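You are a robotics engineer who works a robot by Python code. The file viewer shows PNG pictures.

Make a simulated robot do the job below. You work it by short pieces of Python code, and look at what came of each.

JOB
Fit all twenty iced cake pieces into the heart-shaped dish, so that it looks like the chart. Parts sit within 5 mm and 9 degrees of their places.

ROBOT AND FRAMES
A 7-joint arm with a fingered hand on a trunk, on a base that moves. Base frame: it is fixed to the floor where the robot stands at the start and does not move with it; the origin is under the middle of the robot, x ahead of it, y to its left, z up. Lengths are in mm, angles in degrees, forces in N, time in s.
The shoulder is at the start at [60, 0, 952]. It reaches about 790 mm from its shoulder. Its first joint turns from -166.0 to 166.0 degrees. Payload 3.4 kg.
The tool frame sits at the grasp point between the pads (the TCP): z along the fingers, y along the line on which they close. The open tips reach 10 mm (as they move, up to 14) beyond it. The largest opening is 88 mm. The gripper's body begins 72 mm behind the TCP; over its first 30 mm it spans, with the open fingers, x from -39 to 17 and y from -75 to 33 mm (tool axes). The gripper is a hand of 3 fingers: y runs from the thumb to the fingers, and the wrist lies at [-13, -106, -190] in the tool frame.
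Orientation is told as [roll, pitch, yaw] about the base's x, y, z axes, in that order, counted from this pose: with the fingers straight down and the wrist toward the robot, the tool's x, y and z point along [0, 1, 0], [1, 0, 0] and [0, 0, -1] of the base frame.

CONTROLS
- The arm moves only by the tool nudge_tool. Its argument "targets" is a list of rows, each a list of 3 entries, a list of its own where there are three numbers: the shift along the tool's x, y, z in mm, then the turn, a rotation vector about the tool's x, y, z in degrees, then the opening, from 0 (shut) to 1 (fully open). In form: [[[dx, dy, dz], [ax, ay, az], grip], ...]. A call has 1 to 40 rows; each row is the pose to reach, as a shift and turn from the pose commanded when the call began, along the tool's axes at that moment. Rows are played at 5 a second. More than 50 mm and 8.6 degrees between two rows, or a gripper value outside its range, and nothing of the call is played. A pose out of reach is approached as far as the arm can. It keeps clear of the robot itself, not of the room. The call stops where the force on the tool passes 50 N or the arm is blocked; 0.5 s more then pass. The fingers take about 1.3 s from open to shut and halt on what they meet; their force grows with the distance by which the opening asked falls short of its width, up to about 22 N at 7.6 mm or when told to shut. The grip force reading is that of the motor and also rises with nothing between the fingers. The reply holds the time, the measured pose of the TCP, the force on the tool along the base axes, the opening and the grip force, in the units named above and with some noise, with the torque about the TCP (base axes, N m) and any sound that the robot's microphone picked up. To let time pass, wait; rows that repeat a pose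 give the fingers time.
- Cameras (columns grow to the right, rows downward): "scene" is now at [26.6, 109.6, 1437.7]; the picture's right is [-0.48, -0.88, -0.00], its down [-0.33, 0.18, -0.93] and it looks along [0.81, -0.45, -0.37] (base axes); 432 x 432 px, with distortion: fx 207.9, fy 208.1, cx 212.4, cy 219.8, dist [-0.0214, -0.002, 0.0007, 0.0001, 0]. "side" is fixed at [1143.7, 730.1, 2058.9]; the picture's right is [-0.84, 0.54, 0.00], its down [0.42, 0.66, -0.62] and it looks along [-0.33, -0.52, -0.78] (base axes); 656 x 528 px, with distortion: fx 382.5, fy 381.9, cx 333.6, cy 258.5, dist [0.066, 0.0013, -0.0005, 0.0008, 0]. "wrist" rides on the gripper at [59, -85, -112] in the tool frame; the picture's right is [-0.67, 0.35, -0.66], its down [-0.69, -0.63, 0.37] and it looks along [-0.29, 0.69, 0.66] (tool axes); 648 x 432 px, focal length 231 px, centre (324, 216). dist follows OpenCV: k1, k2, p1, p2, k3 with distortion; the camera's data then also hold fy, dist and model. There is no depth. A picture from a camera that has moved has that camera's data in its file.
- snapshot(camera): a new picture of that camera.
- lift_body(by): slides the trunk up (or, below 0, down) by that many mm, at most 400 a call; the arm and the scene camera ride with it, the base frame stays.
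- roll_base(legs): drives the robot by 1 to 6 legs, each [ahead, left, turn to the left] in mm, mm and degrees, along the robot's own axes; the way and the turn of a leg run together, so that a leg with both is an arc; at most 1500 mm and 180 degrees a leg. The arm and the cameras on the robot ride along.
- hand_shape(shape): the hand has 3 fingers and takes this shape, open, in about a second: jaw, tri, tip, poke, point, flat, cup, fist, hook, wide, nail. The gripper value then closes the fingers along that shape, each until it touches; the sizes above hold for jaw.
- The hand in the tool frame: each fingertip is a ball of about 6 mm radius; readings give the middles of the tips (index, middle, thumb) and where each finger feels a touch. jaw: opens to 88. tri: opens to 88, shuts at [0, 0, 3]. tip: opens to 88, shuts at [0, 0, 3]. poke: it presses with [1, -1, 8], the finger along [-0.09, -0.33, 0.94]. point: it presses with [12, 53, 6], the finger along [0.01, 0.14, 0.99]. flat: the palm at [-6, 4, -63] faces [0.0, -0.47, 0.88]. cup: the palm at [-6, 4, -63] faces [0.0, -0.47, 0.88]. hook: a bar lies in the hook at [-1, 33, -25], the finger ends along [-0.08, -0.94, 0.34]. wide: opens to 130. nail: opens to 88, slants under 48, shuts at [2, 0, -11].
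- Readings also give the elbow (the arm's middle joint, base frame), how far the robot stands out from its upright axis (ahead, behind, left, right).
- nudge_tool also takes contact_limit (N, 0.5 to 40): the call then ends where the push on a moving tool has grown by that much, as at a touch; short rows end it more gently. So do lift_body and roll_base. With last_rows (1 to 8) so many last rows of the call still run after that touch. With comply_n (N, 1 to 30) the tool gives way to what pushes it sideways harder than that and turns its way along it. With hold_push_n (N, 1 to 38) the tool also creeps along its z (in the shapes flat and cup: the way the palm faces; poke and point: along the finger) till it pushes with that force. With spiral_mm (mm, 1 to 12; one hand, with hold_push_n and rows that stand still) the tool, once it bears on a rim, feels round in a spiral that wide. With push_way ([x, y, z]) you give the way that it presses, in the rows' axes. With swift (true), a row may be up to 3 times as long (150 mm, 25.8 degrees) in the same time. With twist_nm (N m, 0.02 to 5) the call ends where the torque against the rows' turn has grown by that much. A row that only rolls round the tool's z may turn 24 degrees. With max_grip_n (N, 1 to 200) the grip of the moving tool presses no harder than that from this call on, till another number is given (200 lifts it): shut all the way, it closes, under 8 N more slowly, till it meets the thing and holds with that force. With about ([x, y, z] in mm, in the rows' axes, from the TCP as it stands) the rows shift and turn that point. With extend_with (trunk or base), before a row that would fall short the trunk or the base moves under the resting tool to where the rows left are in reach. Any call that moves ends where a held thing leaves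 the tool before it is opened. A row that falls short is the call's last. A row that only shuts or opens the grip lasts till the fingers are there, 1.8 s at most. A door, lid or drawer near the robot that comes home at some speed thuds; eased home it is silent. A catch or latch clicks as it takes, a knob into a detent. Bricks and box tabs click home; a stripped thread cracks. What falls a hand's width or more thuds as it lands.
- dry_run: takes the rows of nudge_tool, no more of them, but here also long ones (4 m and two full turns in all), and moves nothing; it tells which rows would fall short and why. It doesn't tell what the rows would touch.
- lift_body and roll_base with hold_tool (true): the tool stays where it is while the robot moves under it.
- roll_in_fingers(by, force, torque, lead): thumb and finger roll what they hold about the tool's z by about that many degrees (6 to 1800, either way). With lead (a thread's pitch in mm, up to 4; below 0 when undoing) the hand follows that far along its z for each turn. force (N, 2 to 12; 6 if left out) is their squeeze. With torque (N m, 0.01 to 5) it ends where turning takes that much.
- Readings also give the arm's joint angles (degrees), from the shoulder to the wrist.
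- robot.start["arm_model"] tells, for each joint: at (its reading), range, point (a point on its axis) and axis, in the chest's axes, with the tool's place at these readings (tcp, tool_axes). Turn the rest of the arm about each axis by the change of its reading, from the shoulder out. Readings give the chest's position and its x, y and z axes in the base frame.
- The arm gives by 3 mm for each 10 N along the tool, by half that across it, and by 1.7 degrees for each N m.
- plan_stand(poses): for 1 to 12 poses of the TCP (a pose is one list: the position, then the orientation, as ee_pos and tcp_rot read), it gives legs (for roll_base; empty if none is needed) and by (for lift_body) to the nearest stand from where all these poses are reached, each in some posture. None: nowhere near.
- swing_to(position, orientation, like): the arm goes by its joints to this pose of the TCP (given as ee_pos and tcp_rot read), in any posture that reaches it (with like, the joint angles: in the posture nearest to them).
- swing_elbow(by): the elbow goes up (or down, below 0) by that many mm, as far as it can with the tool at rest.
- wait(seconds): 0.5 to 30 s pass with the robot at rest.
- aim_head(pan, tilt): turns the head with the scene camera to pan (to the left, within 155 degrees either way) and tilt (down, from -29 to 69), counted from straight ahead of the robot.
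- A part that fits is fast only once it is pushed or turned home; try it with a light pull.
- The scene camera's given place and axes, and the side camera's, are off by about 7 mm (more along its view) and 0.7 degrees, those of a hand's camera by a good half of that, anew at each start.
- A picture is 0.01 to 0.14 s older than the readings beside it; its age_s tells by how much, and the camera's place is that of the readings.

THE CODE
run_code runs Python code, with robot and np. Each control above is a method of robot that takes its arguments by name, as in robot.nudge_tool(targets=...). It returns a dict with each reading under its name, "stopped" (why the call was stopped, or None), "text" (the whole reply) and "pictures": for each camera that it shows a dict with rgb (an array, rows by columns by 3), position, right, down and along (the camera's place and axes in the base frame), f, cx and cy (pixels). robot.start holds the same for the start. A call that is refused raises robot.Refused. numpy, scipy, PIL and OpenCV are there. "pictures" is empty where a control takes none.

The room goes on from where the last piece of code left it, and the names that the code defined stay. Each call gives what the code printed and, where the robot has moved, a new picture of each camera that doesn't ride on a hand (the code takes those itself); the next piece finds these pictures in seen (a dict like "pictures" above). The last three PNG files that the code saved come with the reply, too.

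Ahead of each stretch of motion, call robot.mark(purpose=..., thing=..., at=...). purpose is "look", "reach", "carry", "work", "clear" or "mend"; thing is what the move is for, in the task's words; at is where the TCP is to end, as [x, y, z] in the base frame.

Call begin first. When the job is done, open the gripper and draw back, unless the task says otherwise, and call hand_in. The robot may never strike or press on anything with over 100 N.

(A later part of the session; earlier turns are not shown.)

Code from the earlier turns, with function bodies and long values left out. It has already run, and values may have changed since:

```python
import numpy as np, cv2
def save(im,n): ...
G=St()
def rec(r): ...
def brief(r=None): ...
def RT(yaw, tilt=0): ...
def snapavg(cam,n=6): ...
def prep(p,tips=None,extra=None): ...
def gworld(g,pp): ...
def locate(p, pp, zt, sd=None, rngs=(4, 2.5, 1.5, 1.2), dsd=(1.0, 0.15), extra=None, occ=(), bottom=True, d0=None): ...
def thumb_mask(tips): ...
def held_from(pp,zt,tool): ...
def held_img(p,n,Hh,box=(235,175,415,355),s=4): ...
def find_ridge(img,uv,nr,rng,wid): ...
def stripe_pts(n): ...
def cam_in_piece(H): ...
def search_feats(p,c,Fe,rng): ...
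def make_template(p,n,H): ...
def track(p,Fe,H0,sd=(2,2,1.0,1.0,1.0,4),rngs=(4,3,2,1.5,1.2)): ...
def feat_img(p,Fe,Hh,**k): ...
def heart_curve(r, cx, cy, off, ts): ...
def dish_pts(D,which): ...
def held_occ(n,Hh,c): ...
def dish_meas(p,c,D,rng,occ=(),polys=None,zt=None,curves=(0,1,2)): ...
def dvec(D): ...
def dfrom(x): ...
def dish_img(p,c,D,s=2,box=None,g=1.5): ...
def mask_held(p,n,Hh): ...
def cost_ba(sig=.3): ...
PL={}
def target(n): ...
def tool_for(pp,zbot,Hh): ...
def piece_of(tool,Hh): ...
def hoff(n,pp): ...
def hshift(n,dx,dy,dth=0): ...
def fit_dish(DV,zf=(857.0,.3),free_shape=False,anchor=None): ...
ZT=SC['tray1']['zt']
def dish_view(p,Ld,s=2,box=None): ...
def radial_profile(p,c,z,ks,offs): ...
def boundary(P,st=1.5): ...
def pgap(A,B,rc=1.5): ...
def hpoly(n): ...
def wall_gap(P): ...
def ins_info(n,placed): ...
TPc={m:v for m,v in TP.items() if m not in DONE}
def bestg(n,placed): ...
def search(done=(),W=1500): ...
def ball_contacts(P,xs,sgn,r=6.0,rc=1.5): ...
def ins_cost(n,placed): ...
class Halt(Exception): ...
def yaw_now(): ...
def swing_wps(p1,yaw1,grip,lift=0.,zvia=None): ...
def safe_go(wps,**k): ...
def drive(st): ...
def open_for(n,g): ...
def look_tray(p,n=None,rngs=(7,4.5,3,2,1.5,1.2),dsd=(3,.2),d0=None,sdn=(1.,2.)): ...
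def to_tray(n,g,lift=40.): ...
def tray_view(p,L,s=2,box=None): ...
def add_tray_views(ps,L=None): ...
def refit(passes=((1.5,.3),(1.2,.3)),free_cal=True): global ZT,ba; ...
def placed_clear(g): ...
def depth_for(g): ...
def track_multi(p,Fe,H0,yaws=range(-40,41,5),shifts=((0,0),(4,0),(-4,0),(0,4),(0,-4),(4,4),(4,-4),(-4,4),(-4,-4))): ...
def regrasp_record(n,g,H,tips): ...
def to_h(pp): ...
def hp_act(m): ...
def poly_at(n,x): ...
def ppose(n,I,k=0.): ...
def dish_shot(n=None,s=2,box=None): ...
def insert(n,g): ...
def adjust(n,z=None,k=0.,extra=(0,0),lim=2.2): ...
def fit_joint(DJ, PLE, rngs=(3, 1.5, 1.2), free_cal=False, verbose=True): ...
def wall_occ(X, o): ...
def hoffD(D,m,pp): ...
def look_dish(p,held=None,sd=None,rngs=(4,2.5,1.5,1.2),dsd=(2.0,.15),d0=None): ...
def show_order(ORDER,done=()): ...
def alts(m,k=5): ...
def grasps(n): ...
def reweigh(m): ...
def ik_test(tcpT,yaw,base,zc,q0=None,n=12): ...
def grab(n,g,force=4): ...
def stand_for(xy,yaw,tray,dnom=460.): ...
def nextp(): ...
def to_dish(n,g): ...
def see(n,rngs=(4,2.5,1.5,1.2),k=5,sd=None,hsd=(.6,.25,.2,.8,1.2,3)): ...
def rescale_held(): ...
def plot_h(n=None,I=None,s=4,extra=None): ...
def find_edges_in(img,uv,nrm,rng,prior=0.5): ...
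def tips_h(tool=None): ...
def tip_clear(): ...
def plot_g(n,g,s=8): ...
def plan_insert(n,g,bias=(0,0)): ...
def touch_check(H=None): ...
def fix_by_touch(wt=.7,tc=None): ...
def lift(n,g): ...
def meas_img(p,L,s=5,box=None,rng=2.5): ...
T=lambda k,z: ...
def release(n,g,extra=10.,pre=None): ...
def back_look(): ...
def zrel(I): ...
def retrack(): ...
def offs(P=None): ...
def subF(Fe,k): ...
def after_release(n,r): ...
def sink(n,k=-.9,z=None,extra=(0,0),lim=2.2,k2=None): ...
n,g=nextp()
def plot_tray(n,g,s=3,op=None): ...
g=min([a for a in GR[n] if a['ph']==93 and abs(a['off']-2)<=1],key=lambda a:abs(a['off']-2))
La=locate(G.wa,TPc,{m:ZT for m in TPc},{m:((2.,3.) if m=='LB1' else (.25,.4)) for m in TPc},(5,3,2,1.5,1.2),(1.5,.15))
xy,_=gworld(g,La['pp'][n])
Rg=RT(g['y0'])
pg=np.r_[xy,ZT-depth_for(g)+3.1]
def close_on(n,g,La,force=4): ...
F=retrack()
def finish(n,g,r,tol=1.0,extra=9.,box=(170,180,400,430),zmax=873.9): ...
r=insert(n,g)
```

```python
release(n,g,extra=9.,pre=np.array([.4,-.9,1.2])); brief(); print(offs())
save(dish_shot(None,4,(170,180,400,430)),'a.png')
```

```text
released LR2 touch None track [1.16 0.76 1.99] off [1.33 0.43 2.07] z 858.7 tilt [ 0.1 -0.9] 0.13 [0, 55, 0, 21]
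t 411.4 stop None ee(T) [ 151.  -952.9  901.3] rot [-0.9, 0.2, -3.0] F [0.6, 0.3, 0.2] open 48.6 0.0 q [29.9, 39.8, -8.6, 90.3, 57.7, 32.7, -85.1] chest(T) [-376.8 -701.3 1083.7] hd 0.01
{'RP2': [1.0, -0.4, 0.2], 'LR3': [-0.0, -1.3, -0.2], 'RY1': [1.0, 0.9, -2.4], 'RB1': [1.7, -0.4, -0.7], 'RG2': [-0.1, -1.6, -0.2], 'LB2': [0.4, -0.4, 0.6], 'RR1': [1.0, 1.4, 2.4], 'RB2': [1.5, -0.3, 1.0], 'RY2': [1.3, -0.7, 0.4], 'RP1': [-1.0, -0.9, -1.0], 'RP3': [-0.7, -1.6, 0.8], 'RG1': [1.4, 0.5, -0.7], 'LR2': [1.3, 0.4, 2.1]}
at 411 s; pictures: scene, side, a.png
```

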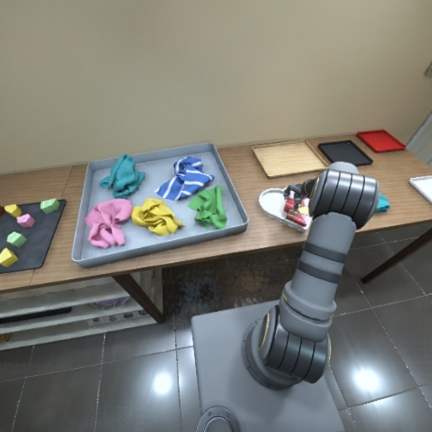

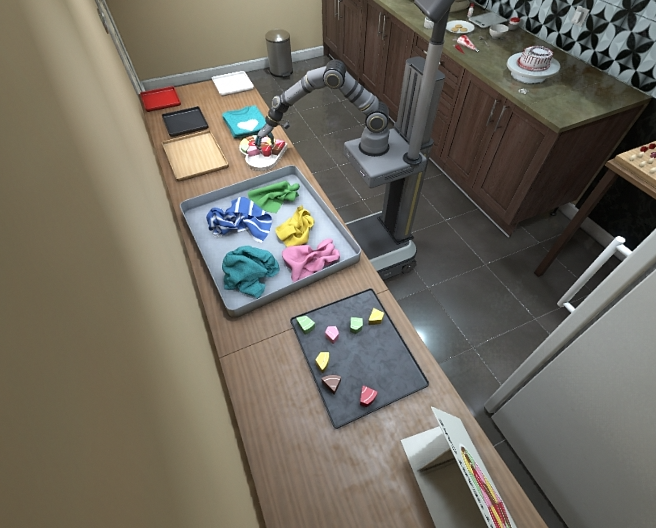

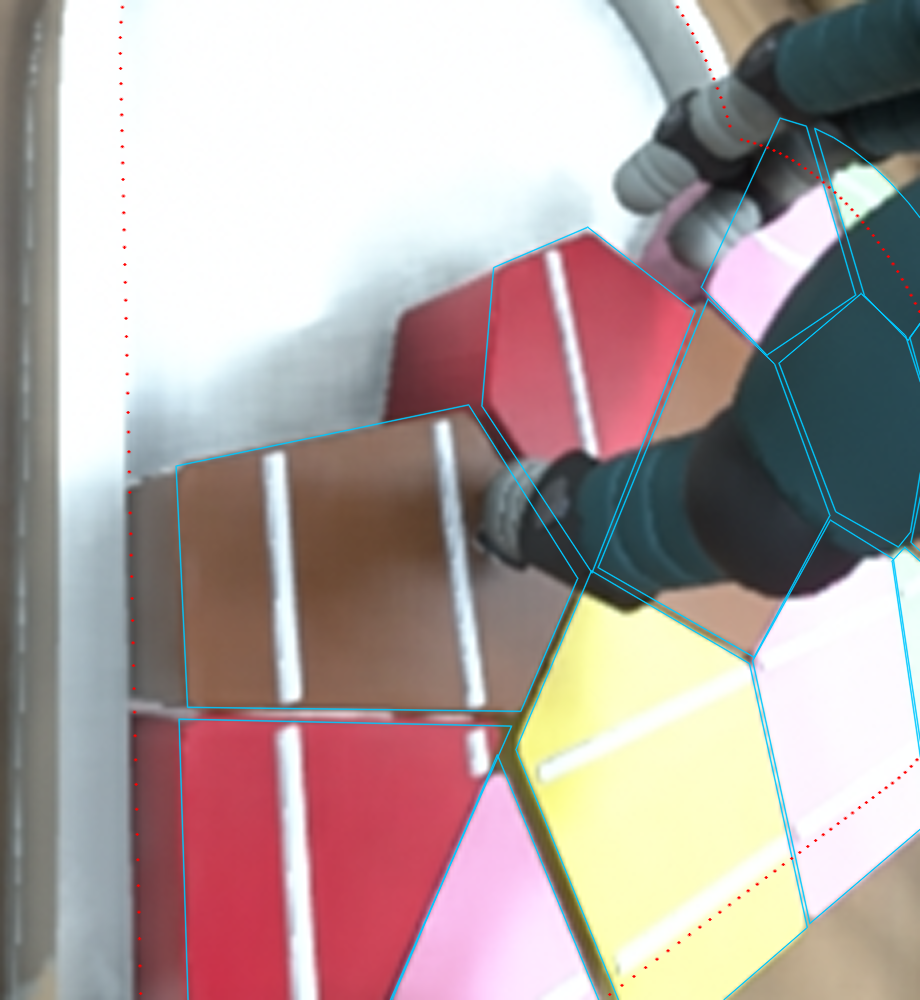

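```python
n,g=nextp(); _=plot_tray(n,g); L=to_tray(n,g)
save(tray_view(G.hov,L),'a.png'); save(plot_g(n,g,5),'c.png'); Lb=back_look()
```

```text
{'LB1': 238.2, 'LR1': 245.4, 'LG1': 178.4, 'LP1': 113.2, 'LY2': 188.7, 'LG2': 19.5}
stand [-438.    -34.98] [454.4  27.4 -72.2   2.1]
t 420.5 stop None ee(T) [109.3 109.1 913.7] rot [-0.2, 0.2, -52.3] F [-0.4, -0.1, 0.4] open 49.8 0.1 q [-66.6, 54.6, -57.3, 89.5, 12.3, 41.8, 65.7] chest(T) [-438.6  -30.3 1084.4] hd 0.02
d [-1.48 -0.99  0.25  0.14 -0.14  0.07] med 0.17 piece [-0.19 -0.24 -0.11] [0.27 0.31 0.39] 68 0.200014065988266
{'RP2': 0, 'LR3': 4, 'RY1': 0, 'RB1': 0, 'RG2': 0, 'LB2': 3, 'RR1': 0, 'RB2': 0, 'RY2': 0, 'RP1': 0, 'RP3': 26, 'RG1': 0, 'LR2': 0} 25 {'RP2': [1.0, -0.4, 0.2], 'LR3': [-0.1, -1.3, -0.1], 'RY1': [1.0, 0.9, -2.4], 'RB1': [1.7, -0.4, -0.7], 'RG2': [-0.1, -1.6, -0.2], 'LB2': [0.5, -0.4, 0.6], 'RR1': [1.0, 1.4, 2.4], 'RB2': [1.5, -0.3, 1.0], 'RY2': [1.3, -0.7, 0.4], 'RP1': [-1.0, -0.9, -1.0], 'RP3': [-0.7, -1.6, 0.8], 'RG1': [1.4, 0.5, -0.7], 'LR2': [1.3, 0.4, 2.1]}
at 420 s; pictures: scene, side, a.png, c.png
```

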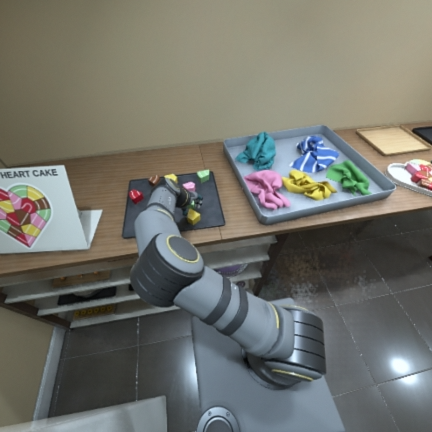

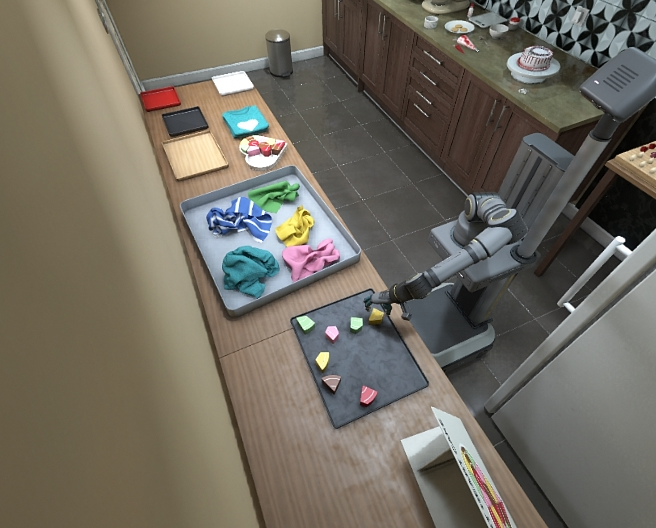

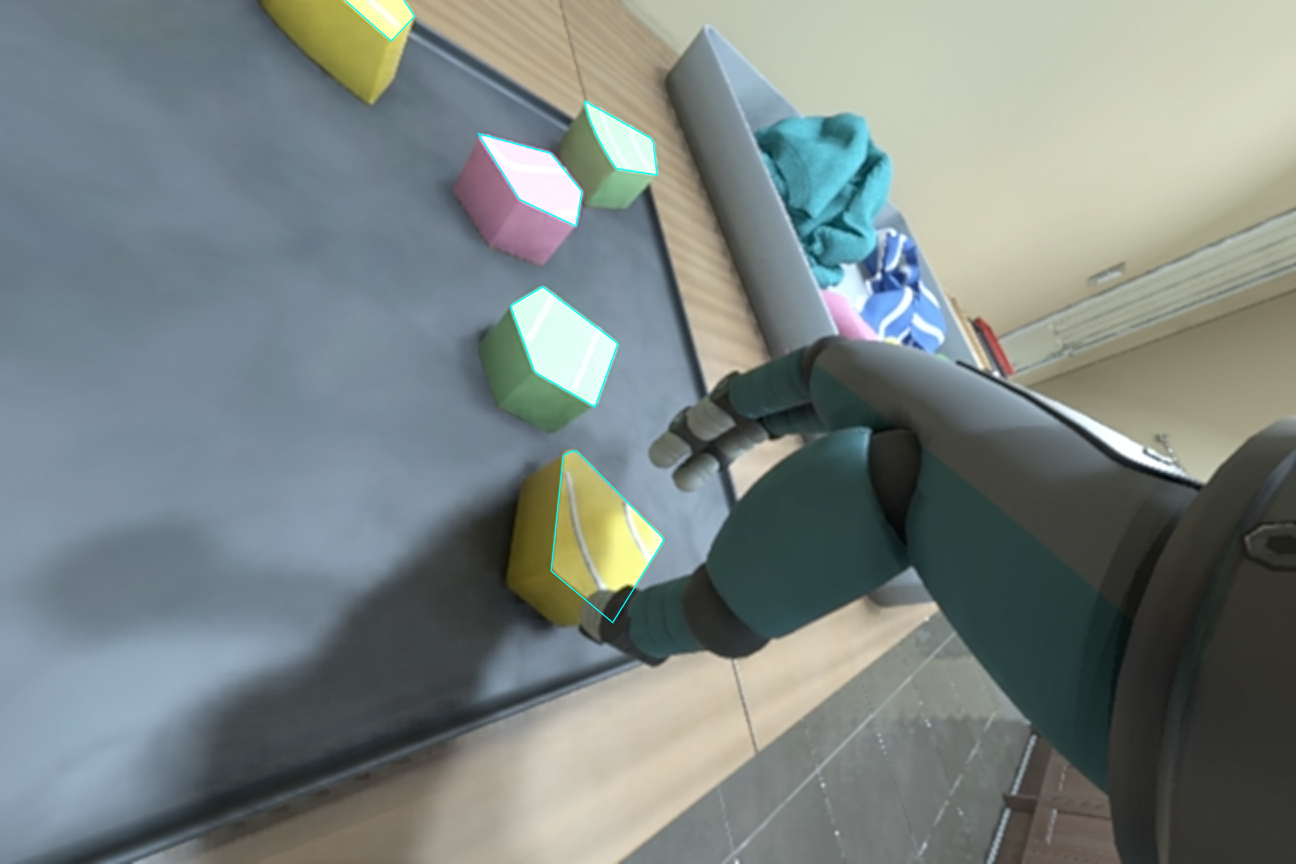

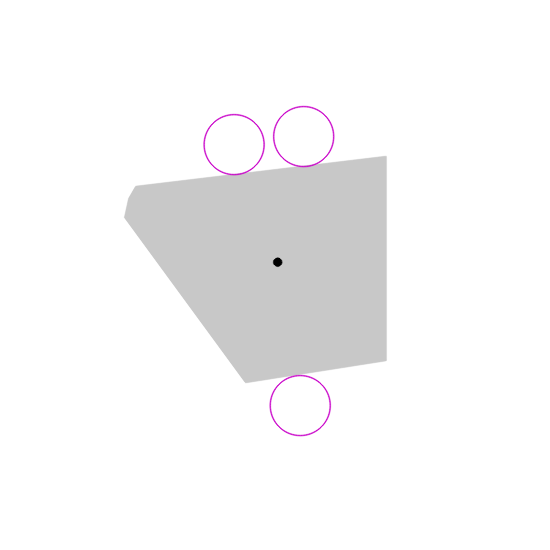

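```python
grab(n,g); lift(n,g)
G.fx=(.2,0,0); to_dish(n,g); G.fx=None; print(offs(G.L['pp']),G.L['cnt'],zrel(G.I))
save(plot_h(n,G.I),'b.png'); save(dish_shot(n,2),'c.png'); F=retrack()
```

```text
at grasp, error in tool axes [-0.63 -0.57 -0.39] yaw -0.2
closed 37.1 of 41.6 3.8 touch [[4.6, 20.5, 3.2], [-8.2, 18.8, 3.7], [1.0, -21.5, 3.4]] moved [-0.39 -1.66 -0.64 -0.28  0.57  1.04] 0.09 [39, 50, 17, 26] [36, 65, 17, 28]
lifted 36.2 4.6 [-0.14 -0.88 -0.23  0.51 -1.04 -0.98] 0.12 [39, 49, 17, 25] tilt [0.5  0.61] top z in tool -2.7
touch [(0.59, -5.7), (-0.07, -5.1), (-0.13, -5.6)] shift 0.14
{'x': [0.2, 0.0, 0.0], 'e': [-0.87, 0.5], 'dist': 4.17, 'mode': 1, 'clear': 2.2, 'fc': np.float64(-20.2), 'rc': np.float64(13.8), 'ztcp': 902.2, 'mingap': -0.75}
stand [-366.   -754.07] [460.  -29.1  39.6  -0.1] yaw 10
t 432.6 stop None ee(T) [ 198.3 -947.5  924.7] rot [0.5, -0.3, 3.2] F [-0.2, -0.1, -0.3] open 34.5 3.4 q [24.2, 40.1, -7.9, 84.7, 52.4, 36.8, -77.8] chest(T) [-368.7 -743.6 1082.9] hd -0.39
  held [ 0.6 -0.2  0.2 -0.1  0.6  1.4] 0.15 [39, 49, 17, 25] | dish d [-0.   0.6  0.4] 0.11 154 | off [-4.06  2.43 -1.37] z 897.0 tilt [ 0.  -0.5] {'LB2': [-0.6, 0.3, -0.7], 'RB2': [-0.8, 0.1, 0.4], 'LR2': [1.4, 0.2, 0.1]}
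{'RP2': [0.8, -0.6, 0.1], 'LR3': [-0.0, -1.3, -0.2], 'RY1': [1.2, 0.8, -2.3], 'RB1': [2.0, -0.4, -0.3], 'RG2': [0.2, -1.2, -0.0], 'LB2': [0.2, -1.1, -0.1], 'RR1': [0.9, 1.4, 2.4], 'RB2': [1.5, -1.2, 1.4], 'RY2': [1.2, -0.6, 0.9], 'RP1': [-0.6, -1.1, -0.6], 'RP3': [-0.7, -1.6, 0.8], 'RG1': [1.4, 0.5, -0.7], 'LR2': [1.0, 1.8, 2.2]} {'RP2': 21, 'LR3': 0, 'RY1': 33, 'RB1': 47, 'RG2': 18, 'LB2': 16, 'RR1': 34, 'RB2': 42, 'RY2': 9, 'RP1': 2, 'RP3': 0, 'RG1': 0, 'LR2': 36} 873.7008880156826
loose track [ 0.5 -0.1  0.4 -0.2  0.8  1.3] 0.14 [39, 49, 16, 25] [(0.35, -6.1), (0.07, -6.4), (0.34, -5.7)]
at 433 s; pictures: scene, side, a.png, b.png, c.png
```

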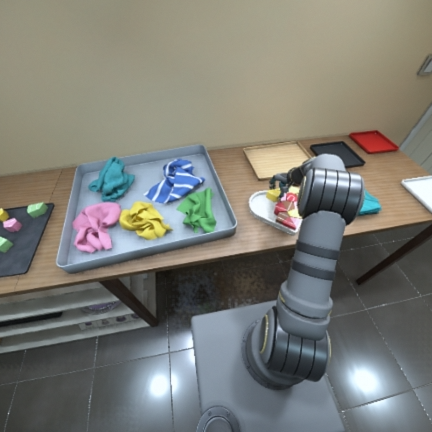

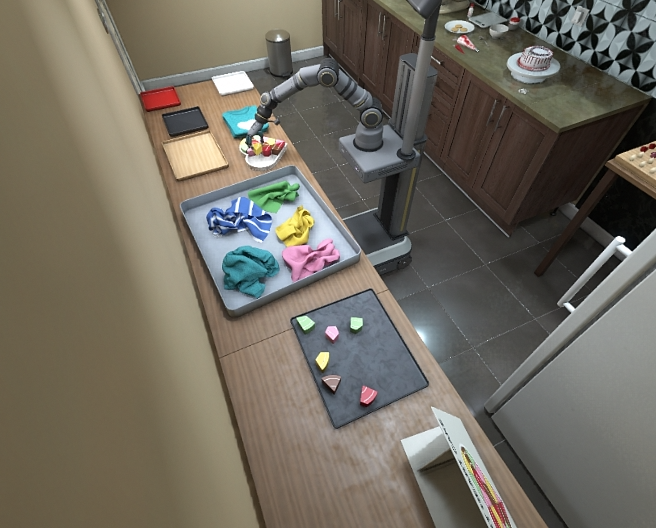

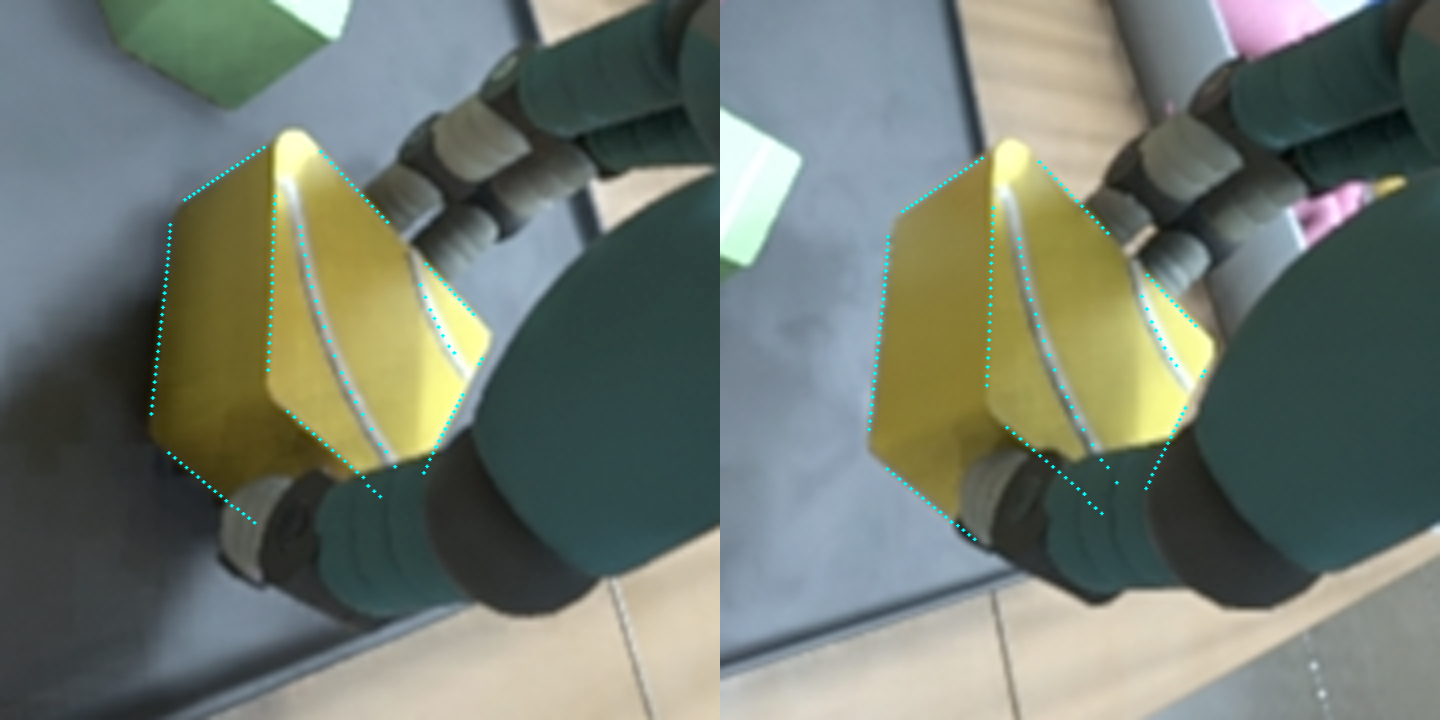

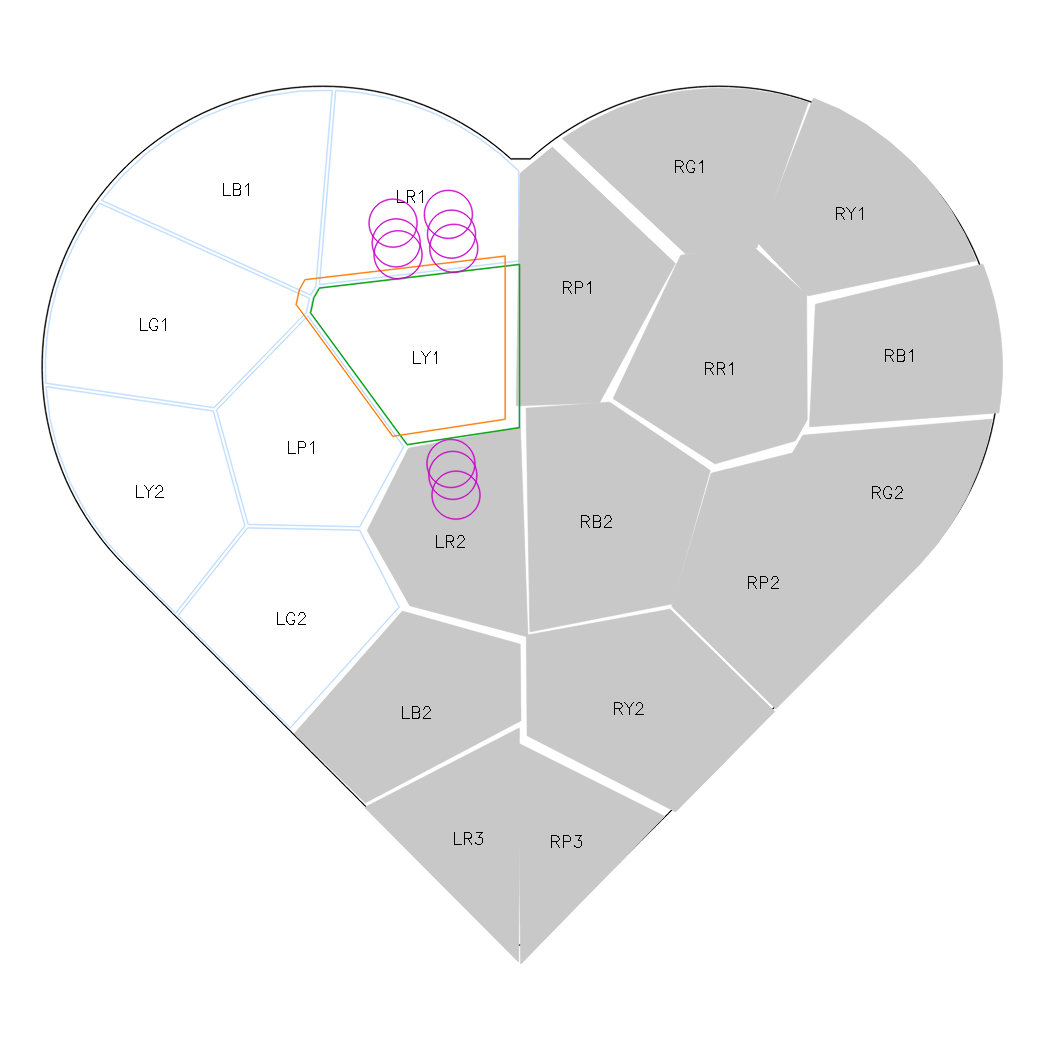

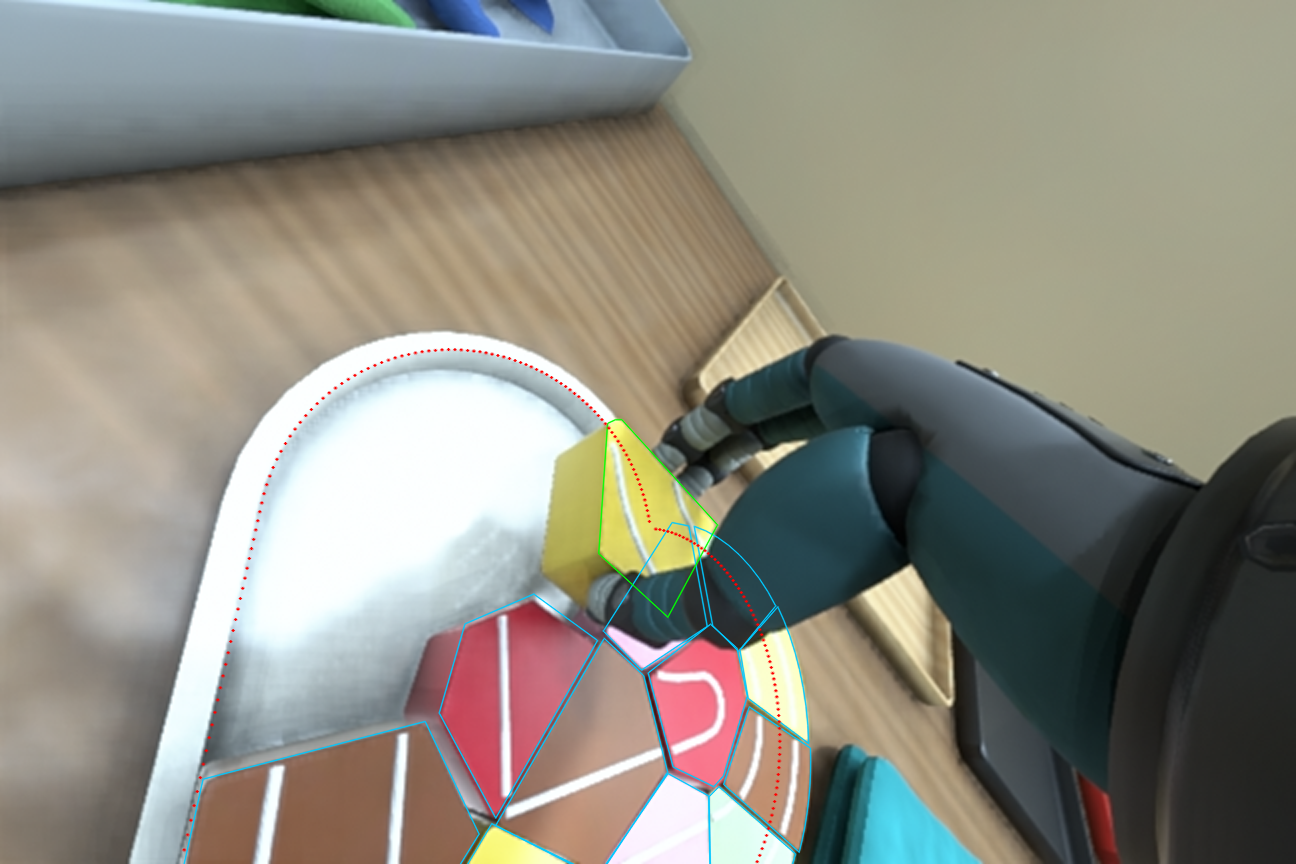

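```python
G.H0=G.H; G.I['x']=np.array([.3,-.4,0]); G.I['dist']=5.6; G.I['e']=np.array([-.68,.73])
r=insert(n,g); finish(n,g,r,zmax=874.5,box=(170,170,420,432))
```

```text
stop: None [-0.3, -0.7, -0.5] zr 873.7
  held [-0.1 -0.1  0.1  0.1 -0.1 -0.2] 0.15 [33, 46, 17, 25] | dish d [0.5 0.6 0.5] 0.11 206 | off [0.18 0.49 0.17] z 873.3 tilt [0.1 0. ] {'RB2': [-0.7, -0.0, 0.5], 'LR2': [1.5, -0.1, 0.0]}
t 434.5 stop None ee(T) [ 196.1 -951.2  899.3] rot [0.0, -0.6, 4.5] F [-0.3, -0.7, -0.5] open 34.5 4.0 q [26.5, 42.8, -5.6, 84.8, 54.4, 34.9, -83.1] chest(T) [-368.7 -743.6 1082.9] hd -0.38
index [-30.7 175.8] z 897.4 {} wall 36.5
middle [-16.5 178.2] z 897.9 {} wall 25.4
thumb [-16.6 128.8] z 897.9 {'LR2': -7.4} wall 71.0
released LY1 touch None track [ 0.39 -0.3   2.04] off [ 0.62 -0.71  2.42] z 858.0 tilt [-0.   0.3] 0.09 [0, 59, 0, 25]
{'RP2': [0.9, -0.4, 0.2], 'LR3': [-0.0, -1.3, -0.2], 'RY1': [1.2, 0.8, -2.4], 'RB1': [2.0, -0.2, -0.2], 'RG2': [-0.3, -1.1, 0.2], 'LB2': [0.5, -0.9, -0.2], 'RR1': [1.0, 1.5, 2.4], 'RB2': [1.6, -1.0, 1.6], 'RY2': [1.2, -0.6, 0.5], 'RP1': [0.2, -1.0, -1.6], 'RP3': [-0.7, -1.6, 0.8], 'RG1': [1.4, 0.5, -0.7], 'LR2': [1.2, 1.8, 2.1], 'LY1': [0.6, -0.7, 2.4]}
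at 436 s; pictures: scene, side, b.png, a.png
```

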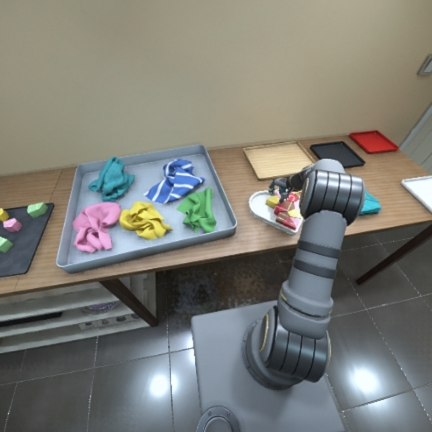

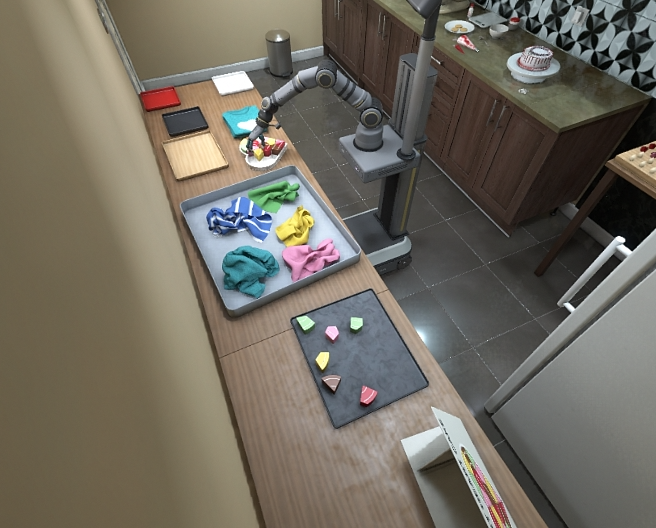

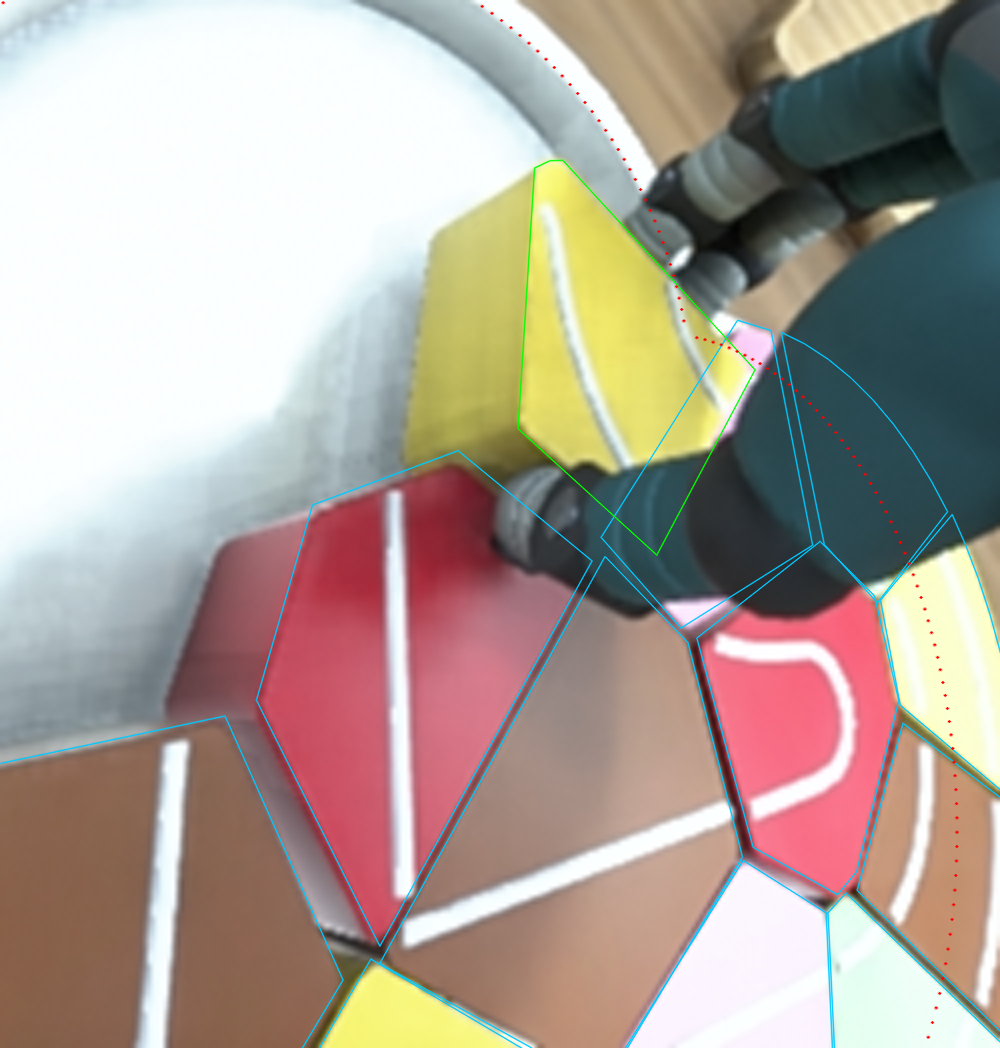

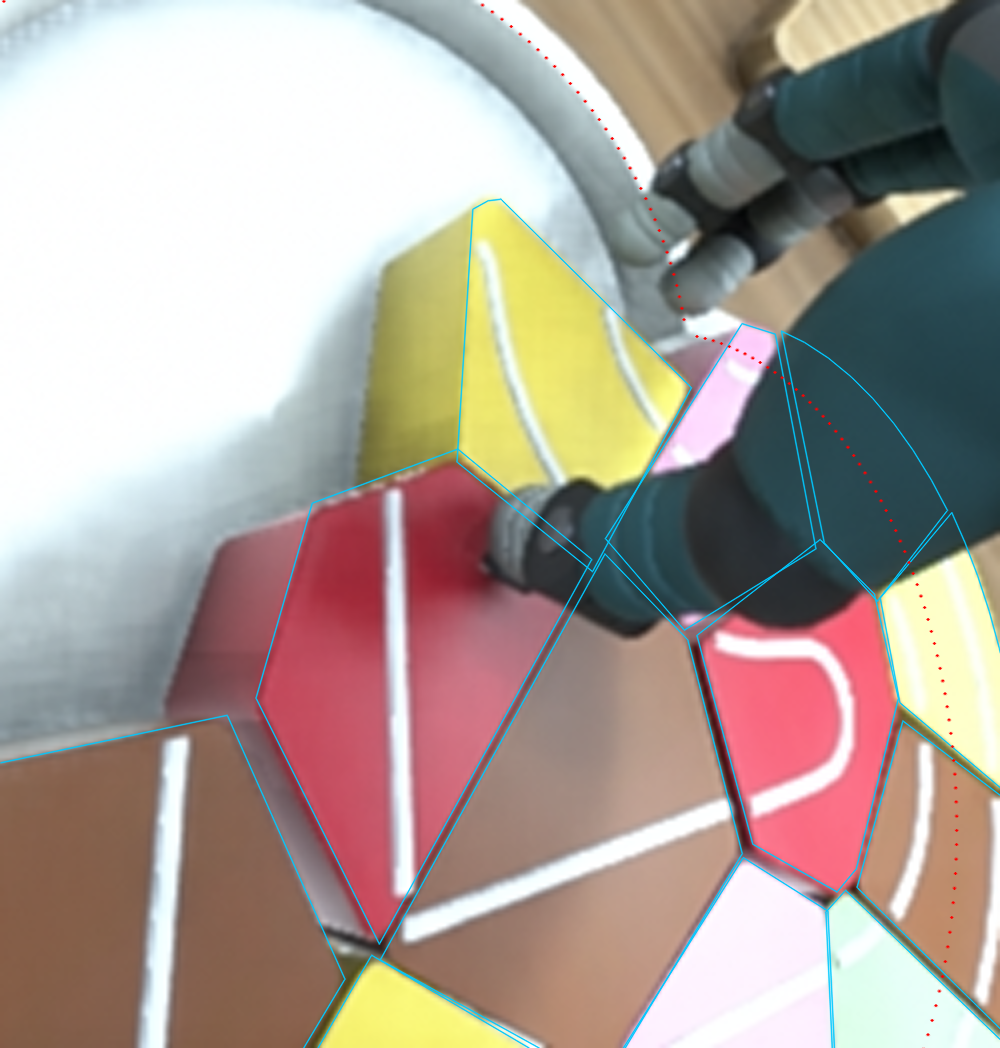

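```python
PL['LR2']=hshift('LR2',1.2,.3,2.0)
n,g=nextp(); _=plot_tray(n,g); L=to_tray(n,g)
save(tray_view(G.hov,L),'a.png'); save(plot_g(n,g,5),'c.png'); Lb=back_look()
```

```text
{'LB1': 82.7, 'LG1': 266.3, 'LP1': 178.4, 'LY2': 143.2, 'LG2': 179.8}
stand [-252.      2.85] [471.9  32.   14.4  -1.4]
t 445.2 stop None ee(T) [270.3 340.  914.5] rot [-0.1, 0.2, 39.2] F [-0.4, 0.2, -0.1] open 56.6 0.0 q [-28.8, 40.6, 3.5, 85.3, 21.7, 19.8, -34.3] chest(T) [-251.    12.1 1082.8] hd -0.13
d [ 0.25  1.39 -0.26  0.06  0.05 -0.05] med 0.13 piece [0.1  0.39 0.01] [0.43 0.37 0.35] 66 0.07015256316587151
numpy/_core/fromnumeric.py:3860: RuntimeWarning: Mean of empty slice.
  return _methods._mean(a, axis=axis, dtype=dtype,
numpy/_core/_methods.py:144: RuntimeWarning: invalid value encountered in scalar divide
  ret = ret.dtype.type(ret / rcount)
{'RP2': 0, 'LR3': 0, 'RY1': 0, 'RB1': 0, 'RG2': 0, 'LB2': 0, 'RR1': 0, 'RB2': 0, 'RY2': 0, 'RP1': 0, 'RP3': 0, 'RG1': 0, 'LR2': 0, 'LY1': 0} 0 {'RP2': [0.9, -0.4, 0.2], 'LR3': [-0.0, -1.3, -0.2], 'RY1': [1.2, 0.8, -2.4], 'RB1': [2.0, -0.2, -0.2], 'RG2': [-0.3, -1.1, 0.2], 'LB2': [0.5, -0.9, -0.2], 'RR1': [1.0, 1.5, 2.4], 'RB2': [1.6, -1.0, 1.6], 'RY2': [1.2, -0.6, 0.5], 'RP1': [0.2, -1.0, -1.6], 'RP3': [-0.7, -1.6, 0.8], 'RG1': [1.4, 0.5, -0.7], 'LR2': [1.2, 0.3, 2.0], 'LY1': [0.6, -0.7, 2.4]}
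at 445 s; pictures: scene, side, a.png, c.png
```

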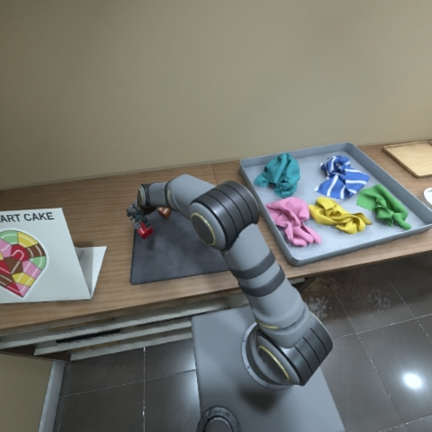

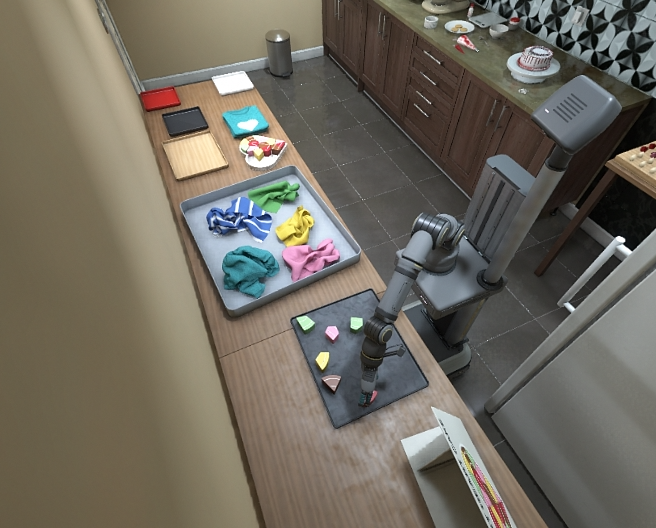

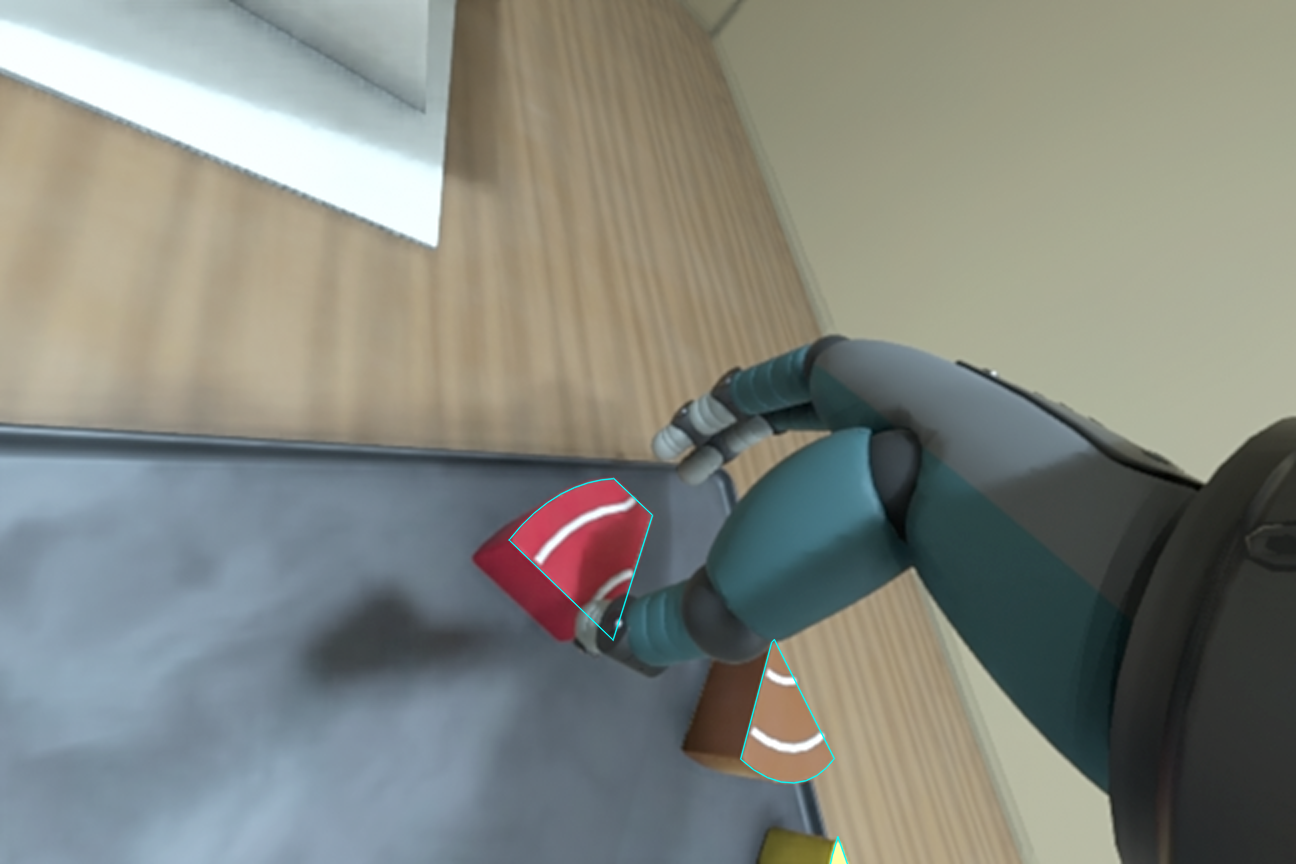

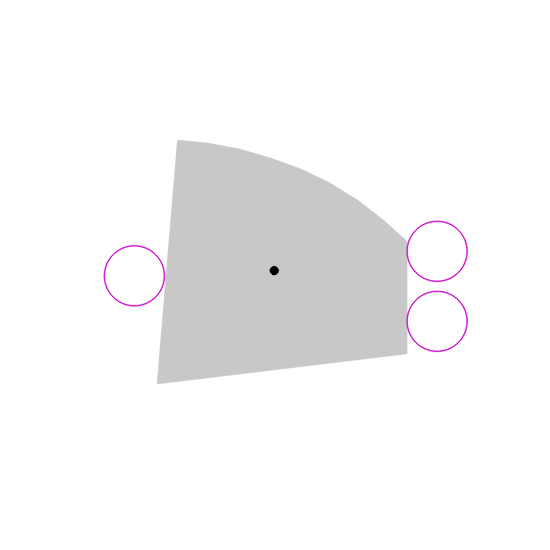

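```python
g=dict(g); g['c']=g['c']-2.0*g['ex']
grab(n,g); lift(n,g)
G.fx=(.2,-.4,0); to_dish(n,g); G.fx=None; print(offs(G.L['pp']),G.L['cnt'],zrel(G.I))
save(plot_h(n,G.I),'b.png'); save(dish_shot(n,2),'c.png'); F=retrack()
```

```text
at grasp, error in tool axes [ 0.05 -0.38 -0.46] yaw -0.05
closed 44.8 of 48.5 3.7 touch [[5.5, 24.1, 3.0], [-8.7, 22.9, 2.8], [0.3, -25.6, 2.9]] moved [-0.1  -0.58  0.45  0.04  0.49 -0.06] 0.14 [29, 47, 9, 29] [27, 52, 12, 31]
lifted 44.1 3.8 [-0.26  0.02 -0.63  0.36  2.29 -0.18] 0.2 [26, 49, 7, 29] tilt [-2.74  0.65] top z in tool -1.9
touch [(0.12, -4.4), (0.39, -4.5), (-0.37, -4.3)] shift 0.22
{'x': [0.2, -0.4, 0.0], 'e': [-0.64, 0.77], 'dist': 3.25, 'mode': 2, 'clear': 3.2, 'fc': np.float64(-19.3), 'rc': np.float64(-2.4), 'ztcp': 902.2, 'mingap': 0.22}
stand [-252.   -596.56] [475.7 -30.6 -58.1  -0.2] yaw -89
t 458.2 stop None ee(T) [ 233.1 -946.8  923.7] rot [-2.8, -0.6, -96.2] F [0.2, 0.3, -0.3] open 43.9 4.0 q [-1.4, 53.2, -47.8, 79.9, 3.6, 40.7, 59.4] chest(T) [-253.  -600.3 1086. ] hd -0.06
  held [ 0.5  0.1  0.1 -0.4 -1.8  1. ] 0.23 [30, 45, 7, 27] | dish d [-2.  -0.6  0.7] 0.15 99 | off [ 0.63  2.8  -1.22] z 896.2 tilt [1.7 0.3] {'RY1': [-0.0, 0.5, 0.6], 'RG1': [-0.7, 0.5, 0.1], 'LR2': [0.2, -0.6, -0.0], 'LY1': [0.3, -0.5, -0.1]}
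{'RP2': [0.9, -0.4, 0.2], 'LR3': [-0.3, -1.1, -0.3], 'RY1': [0.8, 0.8, -1.8], 'RB1': [1.9, -0.1, -0.1], 'RG2': [-0.3, -1.1, 0.2], 'LB2': [0.6, -1.2, -0.4], 'RR1': [1.0, 1.5, 2.4], 'RB2': [1.6, -1.0, 1.6], 'RY2': [1.0, -0.5, 0.5], 'RP1': [0.2, -1.0, -1.6], 'RP3': [-0.8, -1.8, 1.0], 'RG1': [1.0, -0.2, -0.6], 'LR2': [1.8, 0.6, 2.0], 'LY1': [1.1, -0.4, 2.3]} {'RP2': 0, 'LR3': 44, 'RY1': 36, 'RB1': 5, 'RG2': 0, 'LB2': 48, 'RR1': 0, 'RB2': 0, 'RY2': 21, 'RP1': 0, 'RP3': 40, 'RG1': 31, 'LR2': 23, 'LY1': 3} 871.3315518950294
loose track [ 0.5  0.2  0.3 -0.4 -2.   1. ] 0.23 [30, 44, 7, 27] [(-0.59, -4.3), (-0.86, -3.7), (0.22, -4.8)]
at 458 s; pictures: scene, side, a.png, b.png, c.png
```

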